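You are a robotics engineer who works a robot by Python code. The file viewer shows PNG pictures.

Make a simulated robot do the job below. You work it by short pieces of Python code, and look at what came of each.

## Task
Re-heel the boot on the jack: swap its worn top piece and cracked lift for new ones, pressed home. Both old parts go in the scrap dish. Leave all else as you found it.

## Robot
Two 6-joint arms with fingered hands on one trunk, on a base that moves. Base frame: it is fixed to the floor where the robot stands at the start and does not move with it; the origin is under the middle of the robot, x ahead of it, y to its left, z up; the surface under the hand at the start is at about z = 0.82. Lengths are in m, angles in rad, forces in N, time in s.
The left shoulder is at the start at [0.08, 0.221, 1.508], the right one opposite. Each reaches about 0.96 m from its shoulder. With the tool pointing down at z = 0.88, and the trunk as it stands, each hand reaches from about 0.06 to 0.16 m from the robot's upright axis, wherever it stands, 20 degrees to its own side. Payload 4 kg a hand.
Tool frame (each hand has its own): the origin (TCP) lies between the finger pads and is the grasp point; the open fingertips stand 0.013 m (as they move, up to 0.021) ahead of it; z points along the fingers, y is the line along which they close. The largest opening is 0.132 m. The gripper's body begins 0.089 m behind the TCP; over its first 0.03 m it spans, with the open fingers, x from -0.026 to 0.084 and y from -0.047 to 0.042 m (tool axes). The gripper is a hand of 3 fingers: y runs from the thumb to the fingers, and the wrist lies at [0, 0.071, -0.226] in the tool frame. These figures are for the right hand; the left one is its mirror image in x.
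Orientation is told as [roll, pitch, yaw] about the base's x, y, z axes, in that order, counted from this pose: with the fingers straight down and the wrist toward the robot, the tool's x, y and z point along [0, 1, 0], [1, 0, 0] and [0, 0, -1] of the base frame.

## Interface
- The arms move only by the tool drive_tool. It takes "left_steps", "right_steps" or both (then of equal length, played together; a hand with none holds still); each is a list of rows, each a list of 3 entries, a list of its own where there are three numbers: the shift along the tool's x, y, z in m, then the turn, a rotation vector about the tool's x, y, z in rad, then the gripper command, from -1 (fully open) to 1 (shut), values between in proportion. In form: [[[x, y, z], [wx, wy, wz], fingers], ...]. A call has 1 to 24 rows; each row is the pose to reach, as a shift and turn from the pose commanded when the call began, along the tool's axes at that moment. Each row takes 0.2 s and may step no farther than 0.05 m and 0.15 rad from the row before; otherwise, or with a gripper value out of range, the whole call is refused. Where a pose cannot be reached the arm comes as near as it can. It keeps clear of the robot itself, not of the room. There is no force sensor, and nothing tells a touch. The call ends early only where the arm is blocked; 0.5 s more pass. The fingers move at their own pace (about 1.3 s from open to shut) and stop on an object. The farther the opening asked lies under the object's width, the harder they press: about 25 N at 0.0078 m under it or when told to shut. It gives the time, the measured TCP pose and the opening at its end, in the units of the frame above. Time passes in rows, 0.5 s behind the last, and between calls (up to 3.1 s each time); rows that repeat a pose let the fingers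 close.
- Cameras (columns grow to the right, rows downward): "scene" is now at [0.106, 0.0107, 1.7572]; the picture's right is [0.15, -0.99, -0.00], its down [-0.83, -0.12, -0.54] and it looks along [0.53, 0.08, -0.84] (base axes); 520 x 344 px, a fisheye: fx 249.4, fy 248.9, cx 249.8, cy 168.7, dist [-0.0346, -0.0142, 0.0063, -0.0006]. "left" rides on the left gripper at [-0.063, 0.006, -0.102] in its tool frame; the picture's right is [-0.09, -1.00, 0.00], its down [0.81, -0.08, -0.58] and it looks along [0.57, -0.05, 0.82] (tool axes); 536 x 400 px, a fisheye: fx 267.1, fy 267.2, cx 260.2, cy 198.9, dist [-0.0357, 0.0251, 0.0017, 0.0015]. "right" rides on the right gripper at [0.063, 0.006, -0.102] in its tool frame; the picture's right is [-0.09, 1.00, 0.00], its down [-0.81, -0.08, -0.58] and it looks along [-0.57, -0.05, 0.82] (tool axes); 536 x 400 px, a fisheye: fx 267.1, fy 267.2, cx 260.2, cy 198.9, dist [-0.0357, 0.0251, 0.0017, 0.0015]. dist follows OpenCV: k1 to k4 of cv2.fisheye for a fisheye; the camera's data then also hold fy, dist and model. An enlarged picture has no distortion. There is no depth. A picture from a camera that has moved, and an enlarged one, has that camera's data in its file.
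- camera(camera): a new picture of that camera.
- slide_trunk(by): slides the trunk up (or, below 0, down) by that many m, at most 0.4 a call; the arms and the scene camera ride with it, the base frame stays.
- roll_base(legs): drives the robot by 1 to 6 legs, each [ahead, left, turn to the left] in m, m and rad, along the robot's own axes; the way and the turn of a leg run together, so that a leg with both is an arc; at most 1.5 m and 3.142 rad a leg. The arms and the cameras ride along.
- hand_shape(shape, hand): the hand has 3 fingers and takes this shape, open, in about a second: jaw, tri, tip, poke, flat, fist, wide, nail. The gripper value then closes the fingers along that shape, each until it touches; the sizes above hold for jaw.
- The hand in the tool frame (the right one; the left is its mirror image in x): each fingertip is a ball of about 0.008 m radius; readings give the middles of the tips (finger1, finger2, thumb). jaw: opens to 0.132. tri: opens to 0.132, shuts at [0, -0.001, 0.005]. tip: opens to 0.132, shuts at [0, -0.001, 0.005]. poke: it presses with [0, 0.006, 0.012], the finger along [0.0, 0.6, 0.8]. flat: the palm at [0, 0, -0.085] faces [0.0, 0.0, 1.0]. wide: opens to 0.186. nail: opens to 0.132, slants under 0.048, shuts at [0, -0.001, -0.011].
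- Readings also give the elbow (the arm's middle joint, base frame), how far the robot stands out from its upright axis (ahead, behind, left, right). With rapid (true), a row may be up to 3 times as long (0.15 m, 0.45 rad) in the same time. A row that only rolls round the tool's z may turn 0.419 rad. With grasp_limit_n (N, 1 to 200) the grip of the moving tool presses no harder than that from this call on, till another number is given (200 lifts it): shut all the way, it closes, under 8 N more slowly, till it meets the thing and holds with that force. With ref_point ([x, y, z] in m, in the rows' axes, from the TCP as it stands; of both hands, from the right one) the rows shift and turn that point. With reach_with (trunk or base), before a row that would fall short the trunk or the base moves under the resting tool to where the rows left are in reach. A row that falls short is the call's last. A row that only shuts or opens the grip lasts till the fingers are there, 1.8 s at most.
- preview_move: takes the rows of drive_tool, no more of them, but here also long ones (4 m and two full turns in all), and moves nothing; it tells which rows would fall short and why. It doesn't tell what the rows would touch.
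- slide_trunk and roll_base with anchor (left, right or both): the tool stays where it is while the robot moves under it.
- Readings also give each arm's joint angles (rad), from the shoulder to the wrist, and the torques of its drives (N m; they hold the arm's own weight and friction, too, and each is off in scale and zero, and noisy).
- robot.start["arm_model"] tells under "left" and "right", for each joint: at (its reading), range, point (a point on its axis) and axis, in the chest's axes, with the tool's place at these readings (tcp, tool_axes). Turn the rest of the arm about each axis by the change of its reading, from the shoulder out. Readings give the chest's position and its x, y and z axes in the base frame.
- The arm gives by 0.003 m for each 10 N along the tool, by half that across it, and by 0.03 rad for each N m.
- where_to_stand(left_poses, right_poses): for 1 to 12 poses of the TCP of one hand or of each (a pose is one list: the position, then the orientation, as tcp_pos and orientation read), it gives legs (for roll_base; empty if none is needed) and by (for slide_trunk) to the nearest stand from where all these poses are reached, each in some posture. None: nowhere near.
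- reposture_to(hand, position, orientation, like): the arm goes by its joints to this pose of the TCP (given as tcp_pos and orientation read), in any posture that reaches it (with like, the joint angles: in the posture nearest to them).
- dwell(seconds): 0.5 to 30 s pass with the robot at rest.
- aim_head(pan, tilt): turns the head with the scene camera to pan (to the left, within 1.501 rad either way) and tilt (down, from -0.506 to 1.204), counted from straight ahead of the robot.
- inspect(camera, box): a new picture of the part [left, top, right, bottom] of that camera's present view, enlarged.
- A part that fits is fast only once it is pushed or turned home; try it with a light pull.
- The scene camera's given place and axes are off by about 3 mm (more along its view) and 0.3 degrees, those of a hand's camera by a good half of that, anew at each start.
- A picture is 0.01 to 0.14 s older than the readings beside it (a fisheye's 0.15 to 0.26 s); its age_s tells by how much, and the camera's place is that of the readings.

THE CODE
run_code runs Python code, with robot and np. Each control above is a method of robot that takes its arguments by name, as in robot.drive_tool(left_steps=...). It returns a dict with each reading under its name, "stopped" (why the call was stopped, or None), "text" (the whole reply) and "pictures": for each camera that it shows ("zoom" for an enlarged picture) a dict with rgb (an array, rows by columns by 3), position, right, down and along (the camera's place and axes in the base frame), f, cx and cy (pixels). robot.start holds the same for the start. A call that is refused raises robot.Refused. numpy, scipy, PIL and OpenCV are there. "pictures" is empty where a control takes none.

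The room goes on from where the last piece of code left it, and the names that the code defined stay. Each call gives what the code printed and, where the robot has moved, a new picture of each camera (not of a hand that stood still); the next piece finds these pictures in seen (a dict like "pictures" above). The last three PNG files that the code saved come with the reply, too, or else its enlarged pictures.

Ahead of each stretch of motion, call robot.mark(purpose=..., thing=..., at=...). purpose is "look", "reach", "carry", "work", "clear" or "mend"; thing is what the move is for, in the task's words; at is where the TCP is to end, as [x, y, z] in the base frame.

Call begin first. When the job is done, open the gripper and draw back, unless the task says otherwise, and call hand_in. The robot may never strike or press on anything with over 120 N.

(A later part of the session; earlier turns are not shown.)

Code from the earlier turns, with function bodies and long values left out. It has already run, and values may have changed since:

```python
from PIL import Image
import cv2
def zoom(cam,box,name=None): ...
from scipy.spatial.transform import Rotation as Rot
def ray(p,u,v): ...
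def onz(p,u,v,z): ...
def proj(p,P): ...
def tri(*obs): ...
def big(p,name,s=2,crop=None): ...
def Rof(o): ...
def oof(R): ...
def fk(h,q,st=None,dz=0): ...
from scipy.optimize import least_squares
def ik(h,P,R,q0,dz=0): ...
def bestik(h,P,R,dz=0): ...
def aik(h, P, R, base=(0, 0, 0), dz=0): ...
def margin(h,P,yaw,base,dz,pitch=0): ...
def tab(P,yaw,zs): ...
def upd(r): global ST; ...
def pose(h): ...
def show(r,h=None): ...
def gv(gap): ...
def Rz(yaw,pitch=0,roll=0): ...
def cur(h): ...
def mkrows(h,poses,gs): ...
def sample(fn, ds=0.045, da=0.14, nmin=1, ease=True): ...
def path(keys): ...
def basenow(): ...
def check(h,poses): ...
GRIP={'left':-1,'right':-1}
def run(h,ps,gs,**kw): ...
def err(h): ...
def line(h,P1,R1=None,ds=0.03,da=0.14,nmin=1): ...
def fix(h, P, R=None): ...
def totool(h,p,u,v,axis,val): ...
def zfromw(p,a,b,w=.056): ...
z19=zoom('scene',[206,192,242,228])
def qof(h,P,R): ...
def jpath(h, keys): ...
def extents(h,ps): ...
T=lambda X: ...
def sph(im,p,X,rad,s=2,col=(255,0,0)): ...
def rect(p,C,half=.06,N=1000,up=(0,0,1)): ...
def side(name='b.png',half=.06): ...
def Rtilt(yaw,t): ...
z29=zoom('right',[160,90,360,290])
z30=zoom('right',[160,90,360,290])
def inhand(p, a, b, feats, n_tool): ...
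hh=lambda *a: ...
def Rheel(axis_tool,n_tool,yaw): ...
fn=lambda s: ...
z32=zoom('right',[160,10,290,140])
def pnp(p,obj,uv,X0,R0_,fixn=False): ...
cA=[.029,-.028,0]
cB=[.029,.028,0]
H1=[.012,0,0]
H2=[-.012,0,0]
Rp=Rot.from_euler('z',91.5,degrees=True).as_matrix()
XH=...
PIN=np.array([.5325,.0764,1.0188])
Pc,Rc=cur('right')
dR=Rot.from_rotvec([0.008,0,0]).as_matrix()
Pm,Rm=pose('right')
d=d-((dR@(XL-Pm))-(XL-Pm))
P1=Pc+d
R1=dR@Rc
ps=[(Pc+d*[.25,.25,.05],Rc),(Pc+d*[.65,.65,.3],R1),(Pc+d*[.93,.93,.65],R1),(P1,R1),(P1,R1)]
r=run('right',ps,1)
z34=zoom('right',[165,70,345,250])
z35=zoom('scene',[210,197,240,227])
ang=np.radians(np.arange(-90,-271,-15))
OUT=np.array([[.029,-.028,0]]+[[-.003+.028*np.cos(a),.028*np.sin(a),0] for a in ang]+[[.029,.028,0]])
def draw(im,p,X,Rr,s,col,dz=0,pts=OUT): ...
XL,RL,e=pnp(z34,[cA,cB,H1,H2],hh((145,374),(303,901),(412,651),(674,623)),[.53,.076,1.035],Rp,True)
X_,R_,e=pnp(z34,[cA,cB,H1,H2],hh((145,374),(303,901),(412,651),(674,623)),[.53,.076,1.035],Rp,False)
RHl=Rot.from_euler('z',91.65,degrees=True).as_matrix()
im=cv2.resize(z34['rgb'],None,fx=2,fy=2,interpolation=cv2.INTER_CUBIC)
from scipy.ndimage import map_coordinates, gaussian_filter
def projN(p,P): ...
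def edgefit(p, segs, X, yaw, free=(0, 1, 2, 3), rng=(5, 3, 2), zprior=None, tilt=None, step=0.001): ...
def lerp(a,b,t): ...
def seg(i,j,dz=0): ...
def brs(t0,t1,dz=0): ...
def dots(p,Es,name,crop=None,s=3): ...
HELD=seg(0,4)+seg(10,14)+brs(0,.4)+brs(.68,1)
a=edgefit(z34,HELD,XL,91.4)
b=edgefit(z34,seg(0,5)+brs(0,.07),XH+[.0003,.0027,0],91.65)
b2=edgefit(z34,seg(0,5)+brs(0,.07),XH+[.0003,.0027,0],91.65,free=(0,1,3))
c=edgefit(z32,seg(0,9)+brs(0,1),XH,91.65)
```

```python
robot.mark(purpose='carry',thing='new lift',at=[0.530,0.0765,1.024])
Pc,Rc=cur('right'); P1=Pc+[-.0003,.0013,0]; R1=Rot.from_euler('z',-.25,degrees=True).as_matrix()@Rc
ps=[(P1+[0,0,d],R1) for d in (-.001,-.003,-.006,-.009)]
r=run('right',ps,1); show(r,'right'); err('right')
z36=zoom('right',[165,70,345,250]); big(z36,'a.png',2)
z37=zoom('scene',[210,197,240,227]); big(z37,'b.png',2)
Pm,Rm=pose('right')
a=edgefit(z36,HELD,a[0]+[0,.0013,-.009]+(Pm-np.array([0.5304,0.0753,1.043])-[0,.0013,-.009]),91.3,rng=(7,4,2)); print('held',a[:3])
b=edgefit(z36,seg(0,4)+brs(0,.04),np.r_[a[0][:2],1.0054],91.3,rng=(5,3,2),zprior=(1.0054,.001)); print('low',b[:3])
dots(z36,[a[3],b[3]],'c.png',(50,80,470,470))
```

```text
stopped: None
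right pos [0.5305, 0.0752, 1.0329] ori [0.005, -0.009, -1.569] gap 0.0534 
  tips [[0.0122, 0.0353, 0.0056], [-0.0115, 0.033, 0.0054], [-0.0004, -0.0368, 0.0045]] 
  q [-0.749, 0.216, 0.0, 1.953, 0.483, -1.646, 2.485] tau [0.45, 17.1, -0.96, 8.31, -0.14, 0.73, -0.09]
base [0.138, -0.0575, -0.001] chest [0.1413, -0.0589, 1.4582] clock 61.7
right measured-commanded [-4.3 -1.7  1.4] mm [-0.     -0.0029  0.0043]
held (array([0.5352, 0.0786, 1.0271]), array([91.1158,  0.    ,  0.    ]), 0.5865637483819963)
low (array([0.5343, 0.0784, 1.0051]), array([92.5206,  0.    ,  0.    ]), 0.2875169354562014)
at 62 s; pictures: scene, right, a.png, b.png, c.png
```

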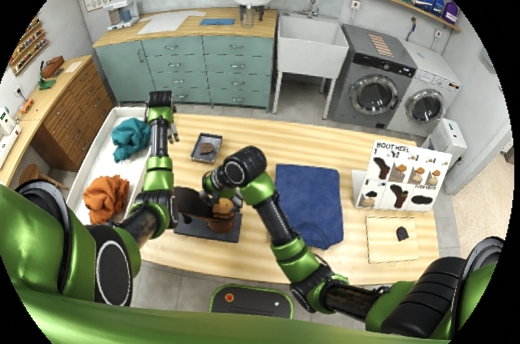

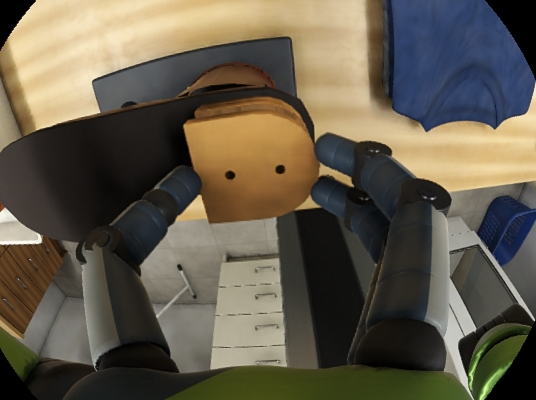

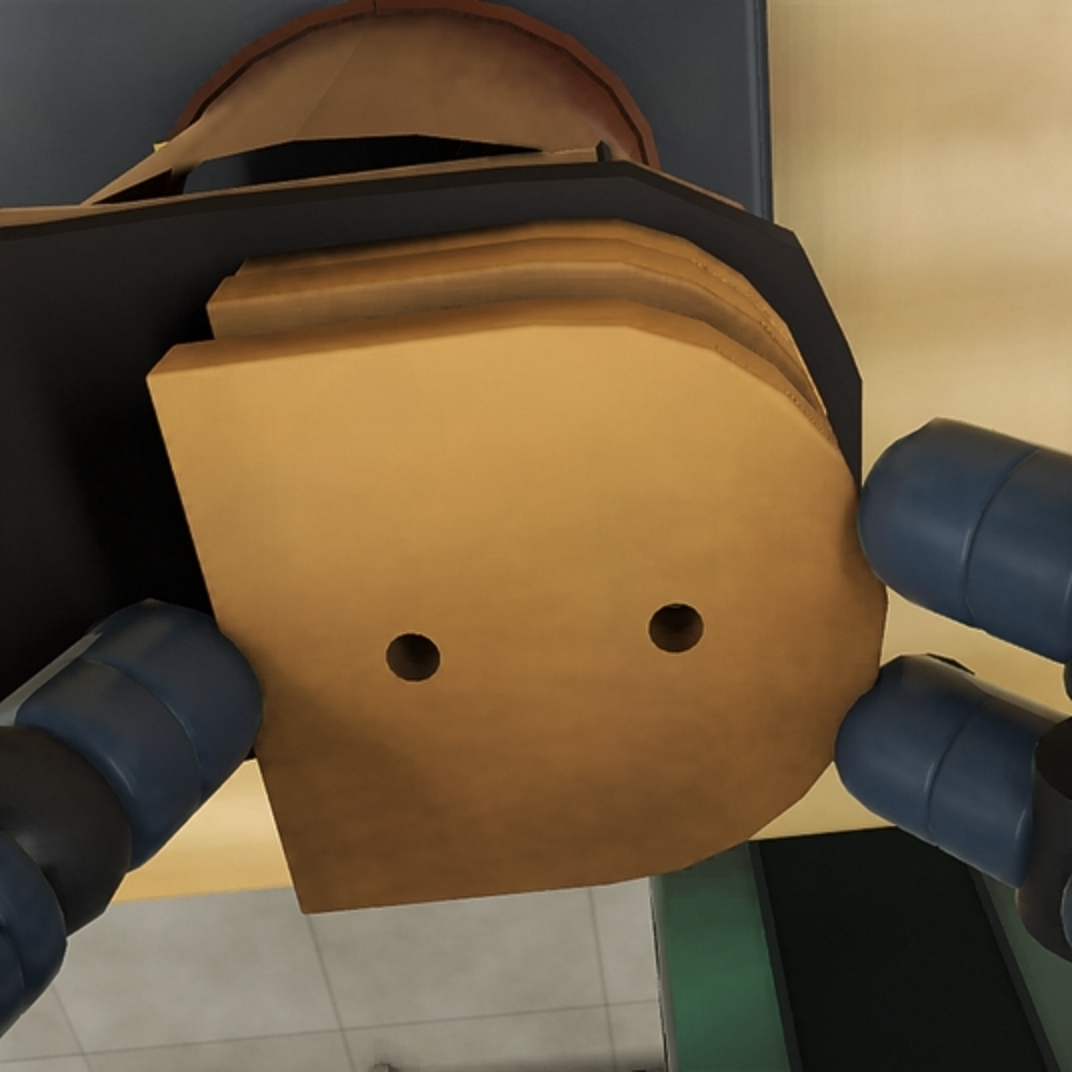

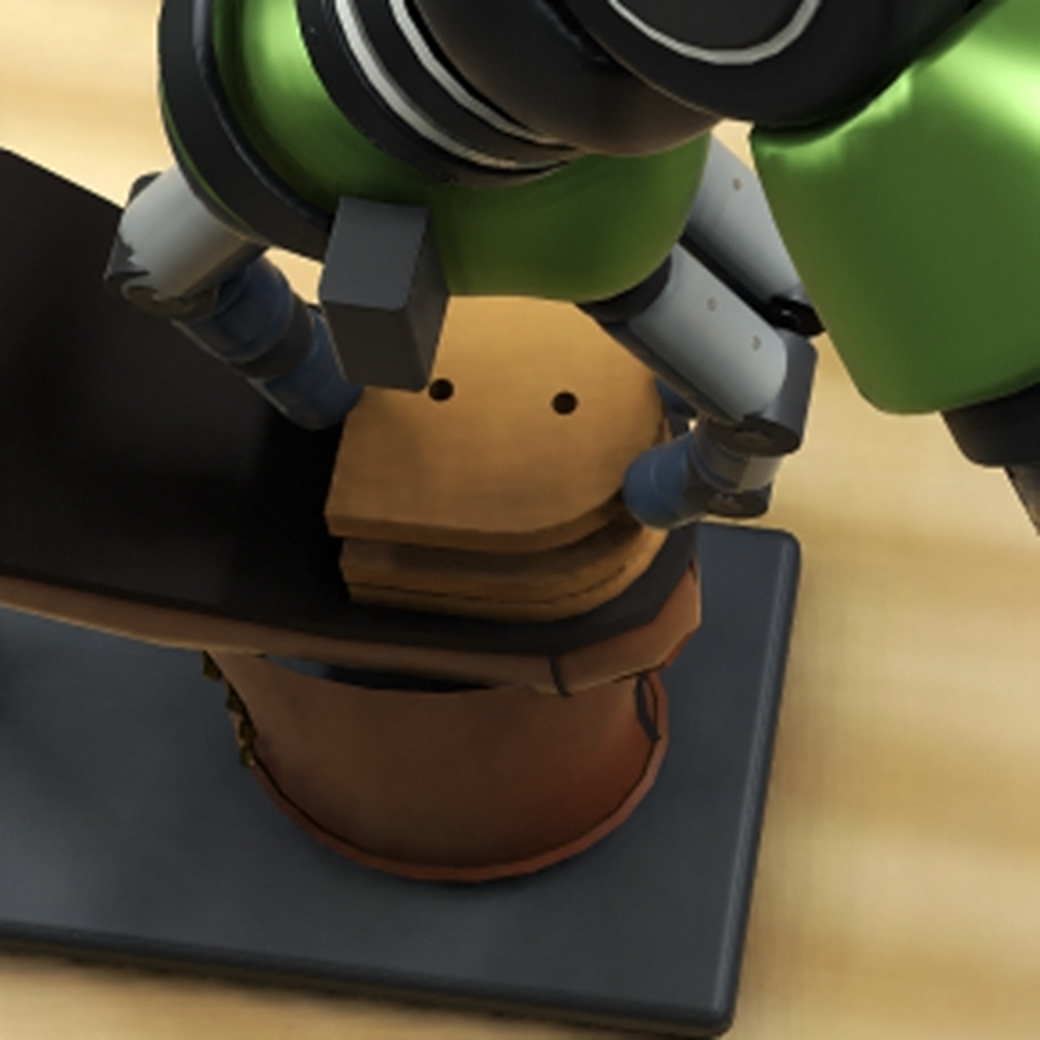

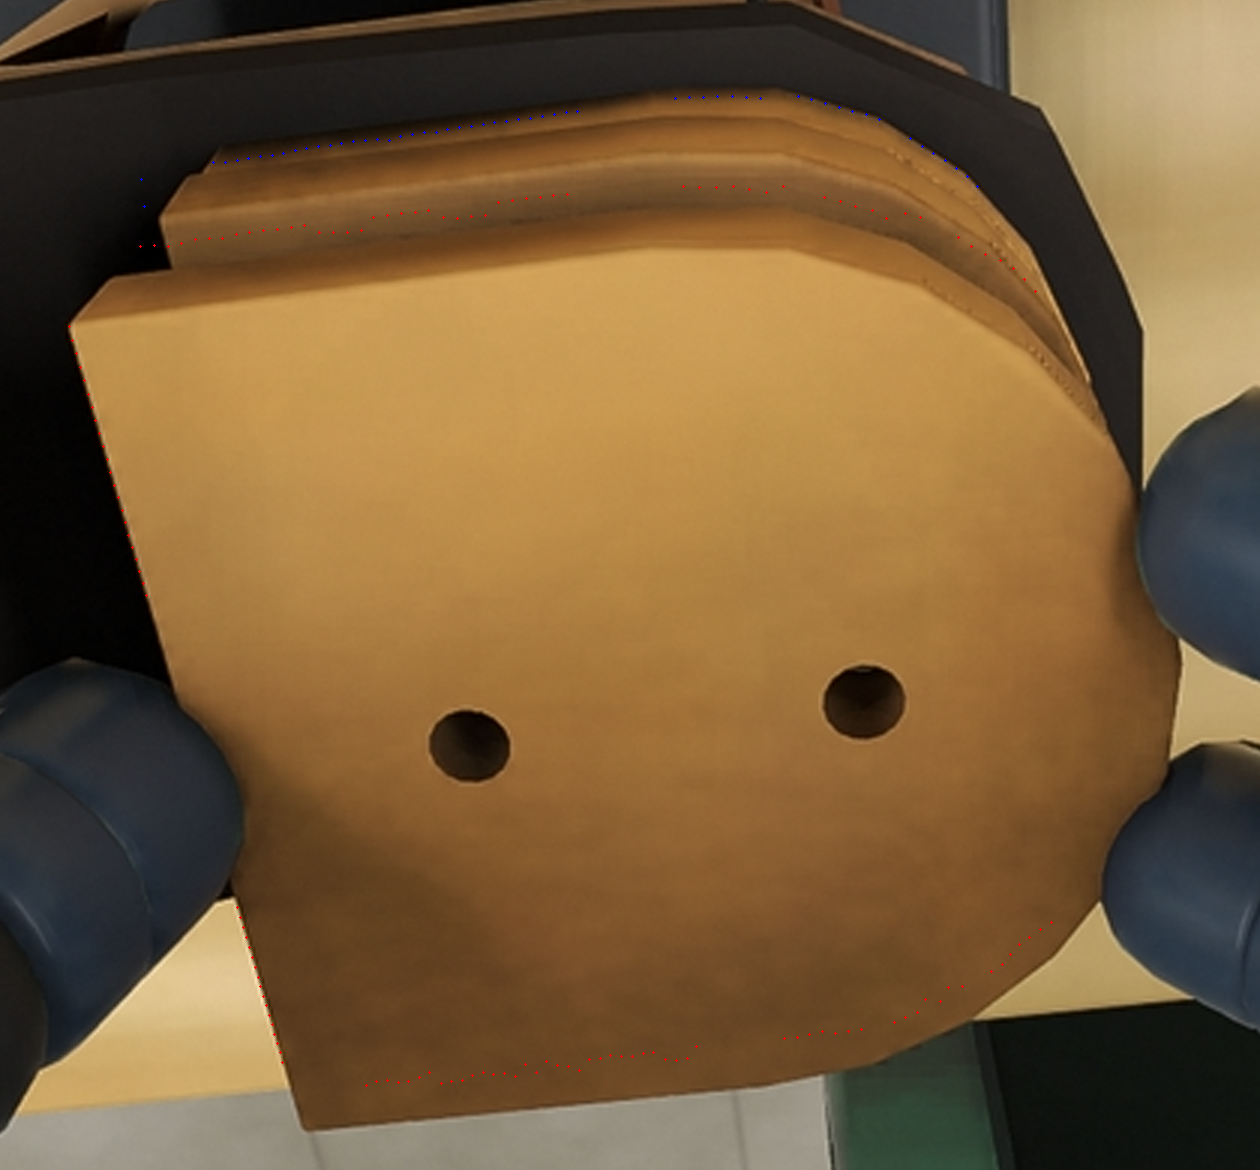

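```python
uvs=hh((146,378),(304,913),(413,657),(676,628))
XL,RL,e=pnp(z36,[cA,cB,H1,H2],uvs,[.53,.076,1.025],Rp,True); print('held',XL,Rot.from_matrix(RL).as_euler('xyz',degrees=True),e)
X_,R_,e=pnp(z36,[cA,cB,H1,H2],uvs,[.53,.076,1.025],Rp,False); print('held6',X_,Rot.from_matrix(R_).as_euler('xyz',degrees=True),e)
a=edgefit(z36,HELD,XL,91.3,rng=(3,2,2)); print('held',a[:3])
cA_=onz(z36,206/2,306/2,1.0054); X0=cA_-RHl@np.array(cA)
b=edgefit(z36,seg(0,4)+brs(0,.04),X0,91.3,rng=(3,2,2),zprior=(1.0054,.001)); print('low',X0,b[:3])
dots(z36,[a[3],b[3]],'c.png',(50,80,470,470))
zh=zoom('right',[220,150,290,190]); big(zh,'a.png',2)
print(z34['position'],z36['position'])
```

```text
held [0.531  0.079  1.0255] [ 0.      0.     91.5202] 1.9053209912000284
held6 [0.5308 0.0792 1.025 ] [ 2.2216  1.0626 92.1347] 0.5970174840283846
held (array([0.5319, 0.0785, 1.0272]), array([91.1783,  0.    ,  0.    ]), 0.3821383717386071)
low [0.5311 0.078  1.0054] (array([0.531 , 0.0786, 1.0047]), array([91.12,  0.  ,  0.  ]), 0.1327947784493614)
[0.594  0.0707 1.1447] [0.5924 0.0723 1.1356]
at 62 s; pictures: c.png, a.png
```

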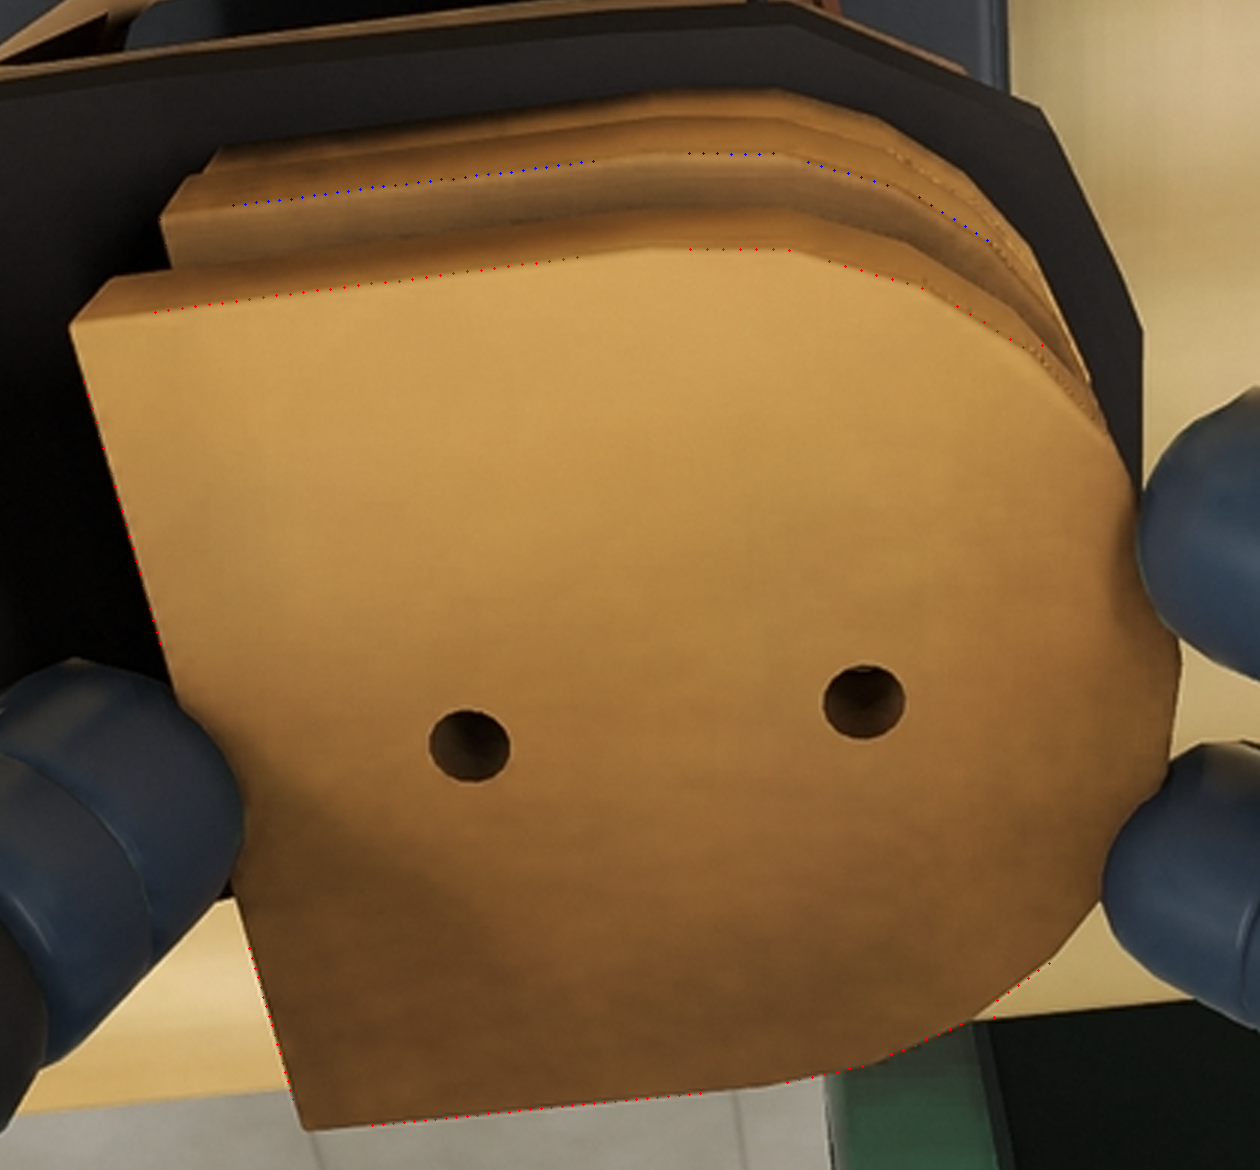

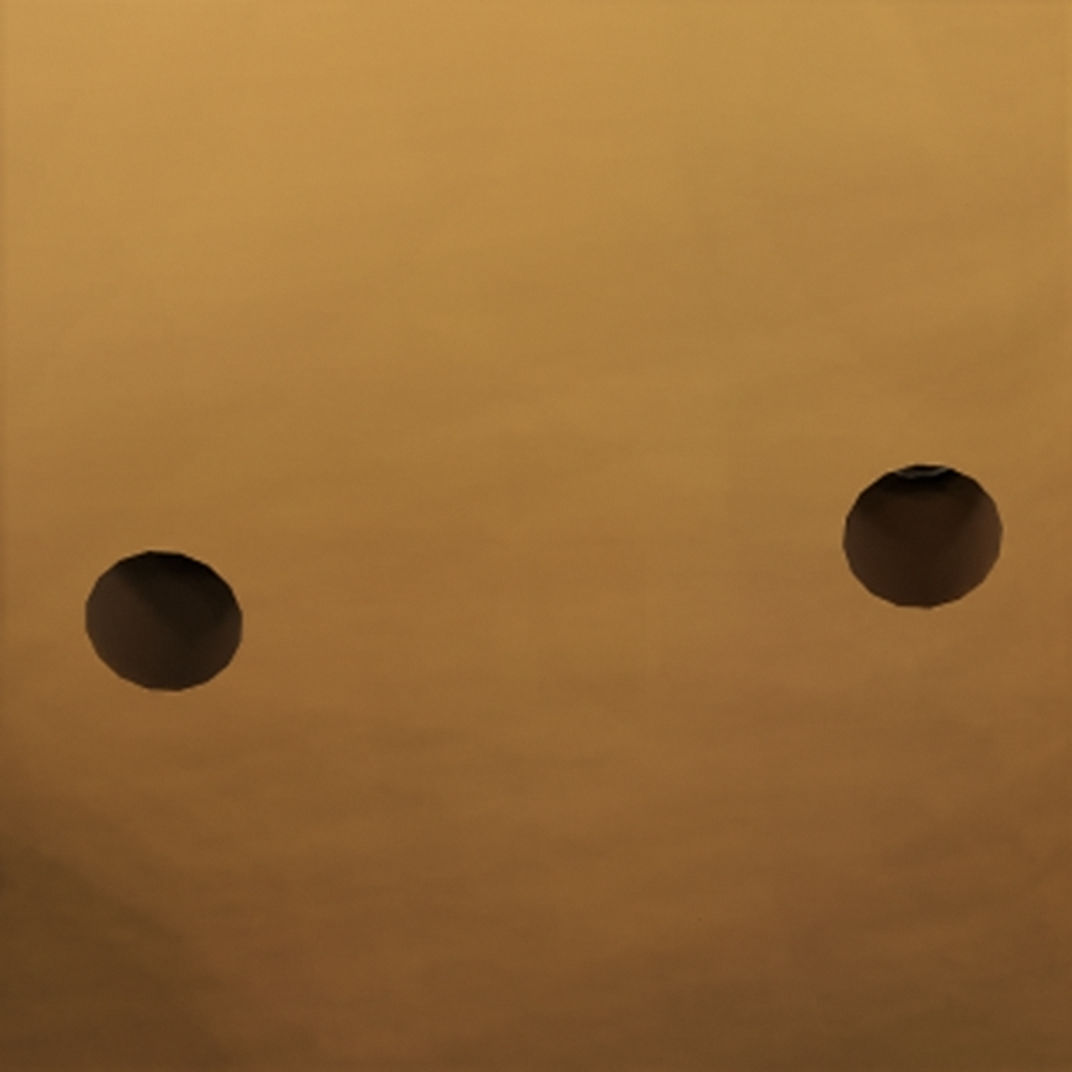

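```python
Pc,Rc=cur('right'); P1=Pc+[-.0006,-.0003,0]
ps=[(P1+[0,0,d],Rc) for d in (-.001,-.003,-.006)]
r=run('right',ps,1); show(r,'right'); err('right')
z38=zoom('right',[165,70,345,250]); big(z38,'a.png',2)
z39=zoom('scene',[210,197,240,227]); big(z39,'b.png',2)
```

```text
stopped: None
right pos [0.53, 0.0764, 1.0269] ori [0.005, -0.007, -1.569] gap 0.0534 
  tips [[0.0116, 0.0336, 0.0054], [-0.0115, 0.033, 0.0054], [-0.0004, -0.0368, 0.0045]] 
  q [-0.749, 0.208, 0.0, 1.944, 0.482, -1.628, 2.477] tau [1.09, 16.45, -0.49, 8.41, -0.14, 0.76, -0.2]
base [0.138, -0.0575, -0.001] chest [0.1413, -0.0589, 1.4583] clock 62.7
right measured-commanded [-4.2 -0.2  1.4] mm [ 0.002  -0.0029  0.0043]
at 63 s; pictures: scene, right, a.png, b.png
```

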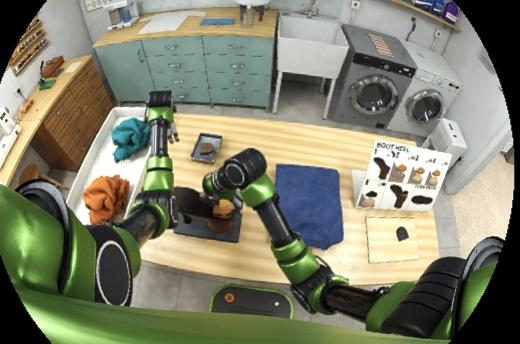

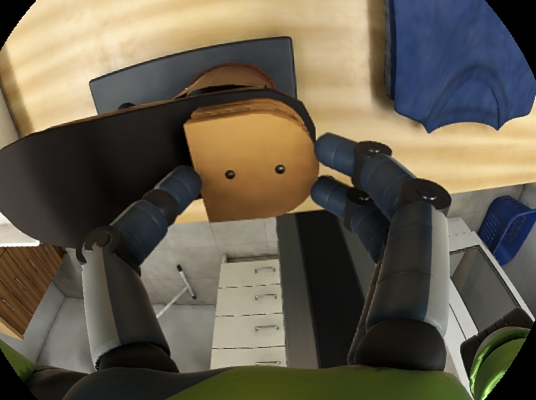

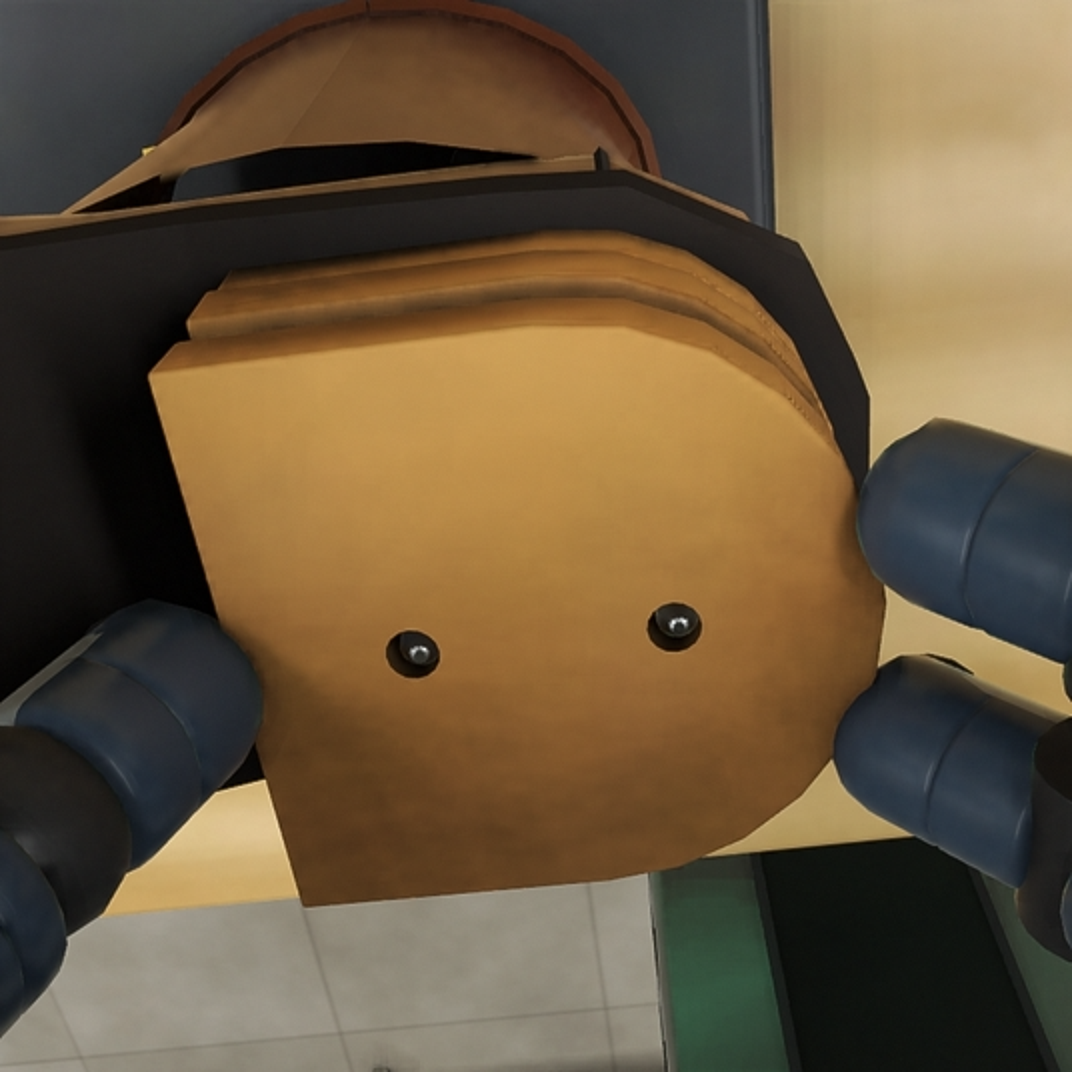

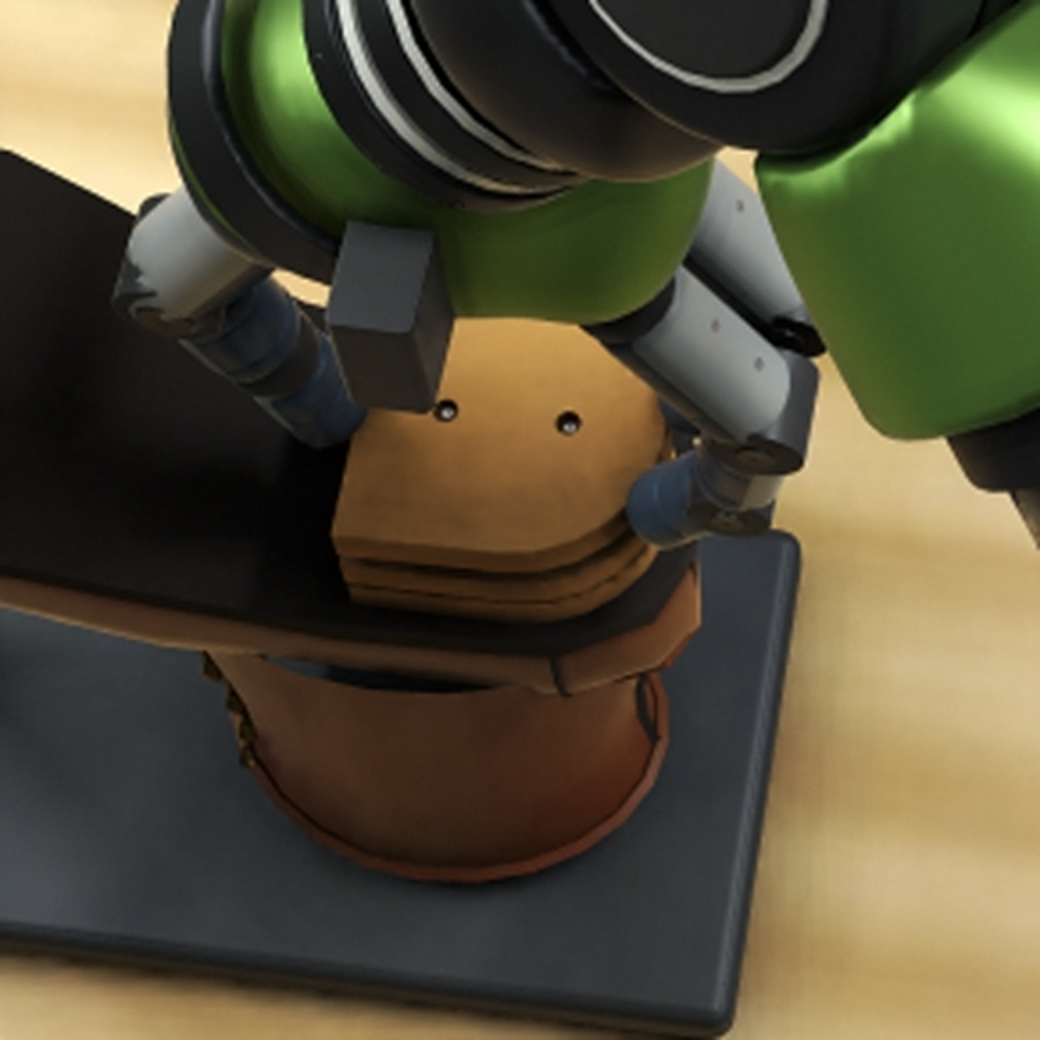

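```python
def relfit(p,uv,low=None):
    XL,RL,e=pnp(p,[cA,cB,H1,H2],hh(*uv),[.53,.076,1.02],Rp,False); print('held6',XL,Rot.from_matrix(RL).as_euler('xyz',degrees=True).round(2),round(e,2)); return XL,RL
XL,RL=relfit(z38,((148,376),(303,906),(413,654),(674.5,626)))
X0=onz(z38,187/2,327/2,1.005)-RHl@np.array(cA)
b=edgefit(z38,seg(0,4),X0,91.3,rng=(3,2,2),zprior=(1.005,.001)); print('low',X0,b[:3])
Pc,Rc=cur('right'); P1=Pc+[0,-.0003,0]
ps=[(P1+[0,0,d],Rc) for d in (-.002,-.0045,-.007)]
r=run('right',ps,1); show(r,'right'); err('right')
z40=zoom('right',[165,70,345,250]); big(z40,'a.png',2)
z41=zoom('scene',[210,197,240,227]); big(z41,'b.png',2)
```

```text
held6 [0.5323 0.0795 1.0187] [ 1.22  0.81 91.79] 0.57
low [0.5324 0.0791 1.005 ] (array([0.5325, 0.0799, 1.0049]), array([91.6632,  0.    ,  0.    ]), 0.27988308395245265)
stopped: None
right pos [0.53, 0.0763, 1.022] ori [0.006, -0.006, -1.569] gap 0.0536 
  tips [[0.012, 0.0344, 0.0051], [-0.0115, 0.033, 0.0054], [-0.0004, -0.0368, 0.0045]] 
  q [-0.749, 0.199, 0.0, 1.936, 0.482, -1.613, 2.468] tau [1.22, 13.65, -0.36, 6.81, -0.24, 0.5, -0.04]
base [0.138, -0.0575, -0.001] chest [0.1411, -0.059, 1.4583] clock 63.6
right measured-commanded [-4.2 -0.   3.5] mm [ 0.003  -0.0039  0.0044]
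at 64 s; pictures: scene, right, a.png, b.png
```

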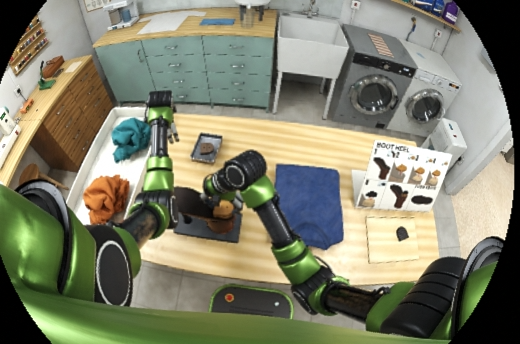

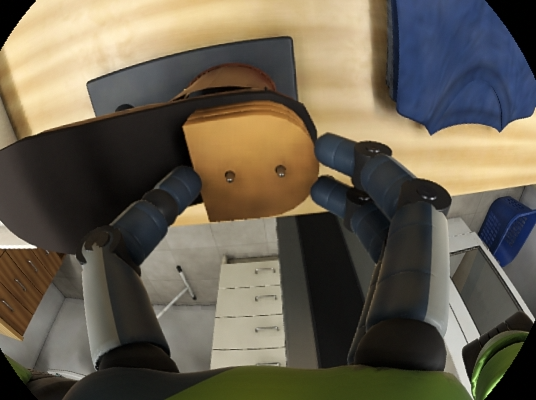

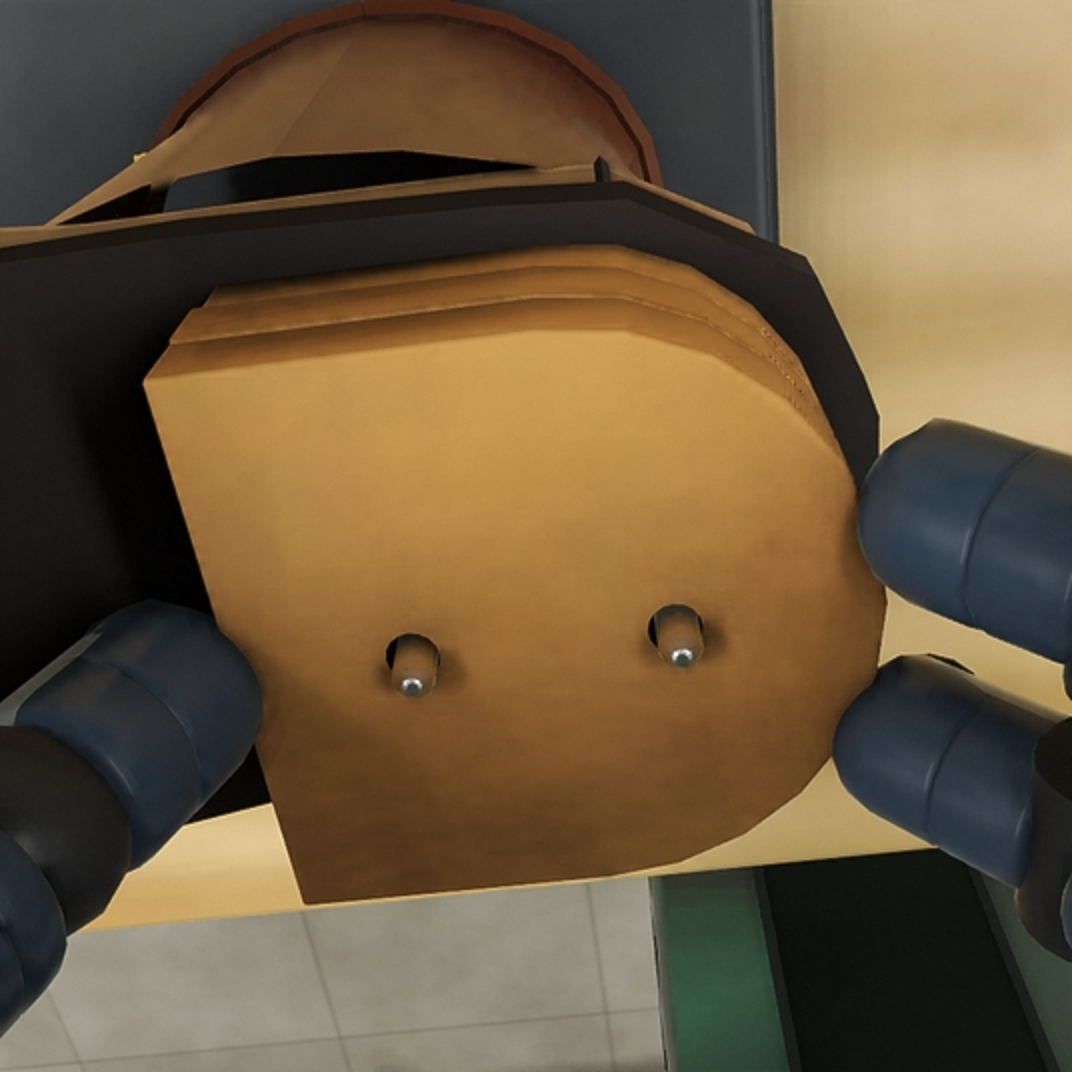

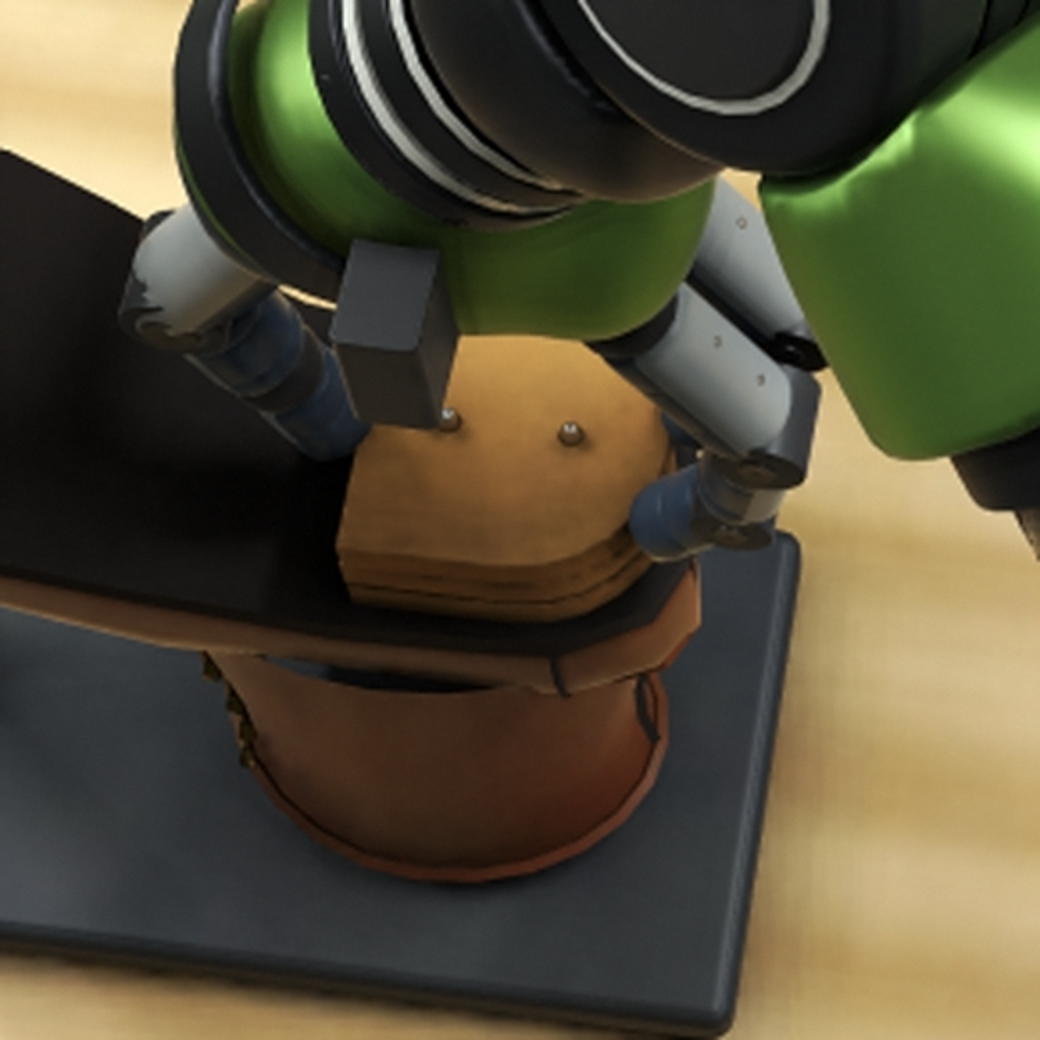

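```python
XL,RL=relfit(z40,((143,381),(304,904),(413,658),(675.5,629)))
for (u,v),H in (((412,686),H1),((682,657),H2)):
    hpos=XL+RL@np.array(H); o,d=ray(z40,u/2,v/2); print('pin stands out',((o+d*(hpos[0]-o[0])/d[0])-hpos)[2])
SEAT=cur('right'); SEATm=pose('right')
robot.mark(purpose='work',thing='new lift',at=[0.531,0.079,1.031])
Pc,Rc=cur('right'); Rp0=Rot.from_rotvec([0.006,-0.004,0]).as_matrix()@Rc
P1=Pc+[.001,.0027,.0165]
ps=[(Pc+[0,0,.002],Rc),(Pc+[0,.001,.008],Rc),(P1,Rp0),(P1,Rp0),(P1,Rp0)]
r=run('right',ps,[gv(.066),gv(.066),gv(.066),gv(.029),gv(.029)],grasp_limit_n=200); show(r,'right'); err('right')
z42=zoom('right',[165,70,345,250]); big(z42,'a.png',2)
z43=zoom('scene',[210,197,240,227]); big(z43,'b.png',1.5)
```

```text
held6 [0.5321 0.0792 1.0124] [-0.66  0.93 91.82] 0.59
pin stands out 0.00523066516032511
pin stands out 0.005001654407574829
stopped: None
right pos [0.5309, 0.0785, 1.0366] ori [0.005, -0.007, -1.569] gap 0.0271 
  tips [[0.0126, 0.0209, 0.0044], [-0.0128, 0.022, 0.0048], [-0.0004, -0.0219, 0.004]] 
  q [-0.752, 0.223, 0.0, 1.953, 0.482, -1.648, 2.491] tau [0.31, 16.5, -0.41, 8.61, 0.11, 0.52, 0.22]
base [0.138, -0.0575, -0.001] chest [0.1418, -0.0588, 1.4583] clock 65.9
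right measured-commanded [-4.3 -0.5  1.6] mm [-0.004   0.0011  0.0043]
at 66 s; pictures: scene, right, a.png, b.png
```

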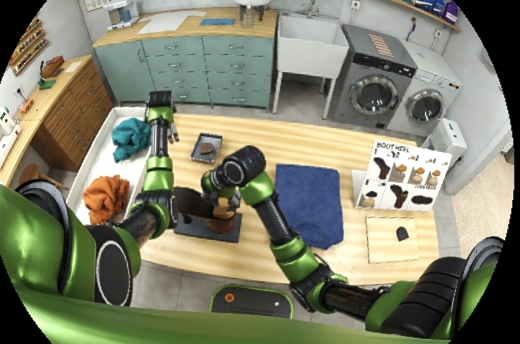

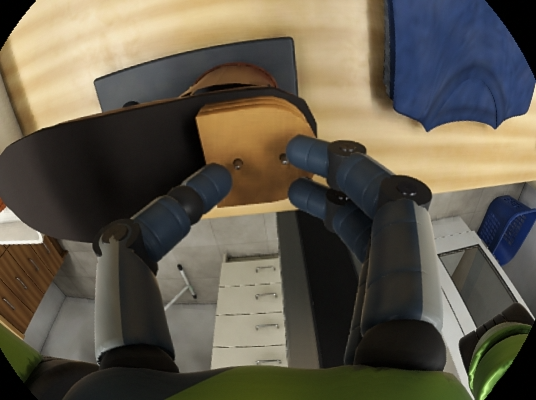

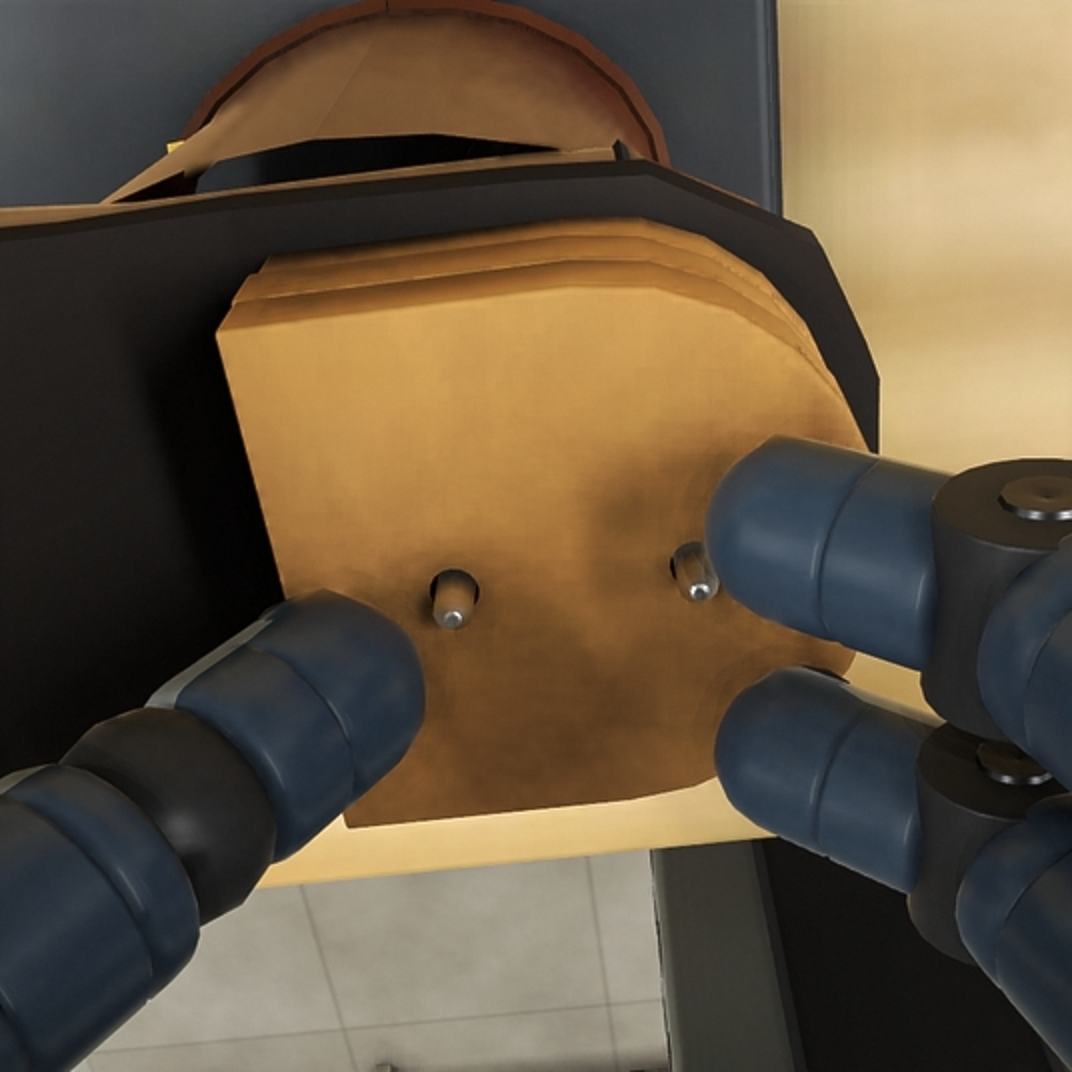

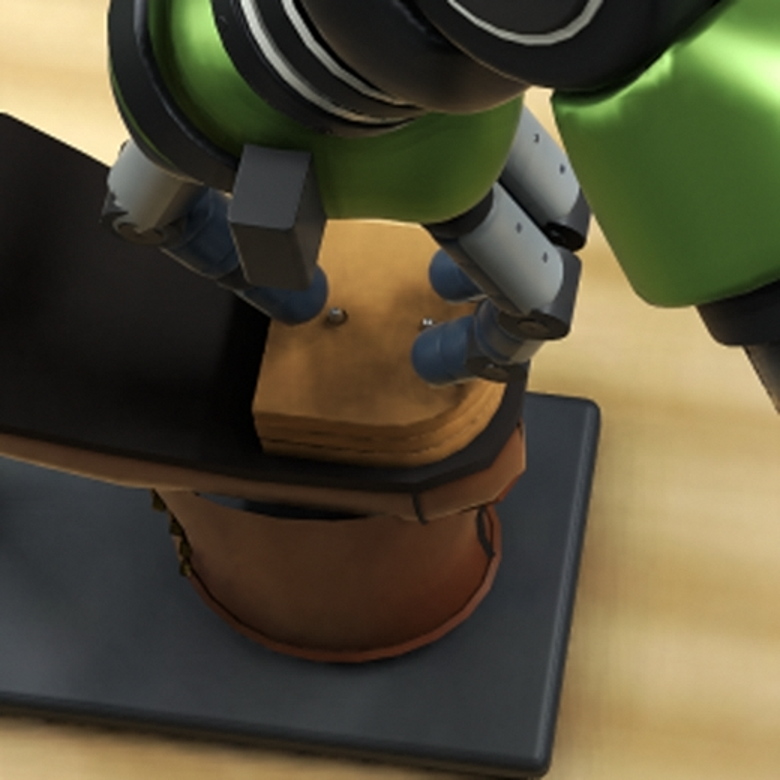

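```python
Pc,Rc=cur('right'); g=GRIP['right']; P1=Pc+[.0005,0,0]
r=run('right',[(P1+[0,0,d],Rc) for d in (-.005,-.009,-.013,-.016)],g); show(r,'right'); err('right')
z44=zoom('right',[165,70,345,250]); big(z44,'a.png',2)
```

```text
stopped: None
right pos [0.5312, 0.0798, 1.0303] ori [0.005, 0.0, -1.569] gap 0.0305 
  tips [[0.0126, 0.0222, 0.0052], [-0.0128, 0.022, 0.0048], [-0.0001, -0.0232, 0.0032]] 
  q [-0.749, 0.216, 0.0, 1.937, 0.487, -1.625, 2.475] tau [1.6, 4.57, -0.63, -0.15, -1.0, -0.03, -0.11]
base [0.138, -0.0576, -0.001] chest [0.1397, -0.0595, 1.4575] clock 67.3
right measured-commanded [-4.5  0.8 11.3] mm [0.003  0.0011 0.0043]
at 67 s; pictures: scene, right, a.png
```

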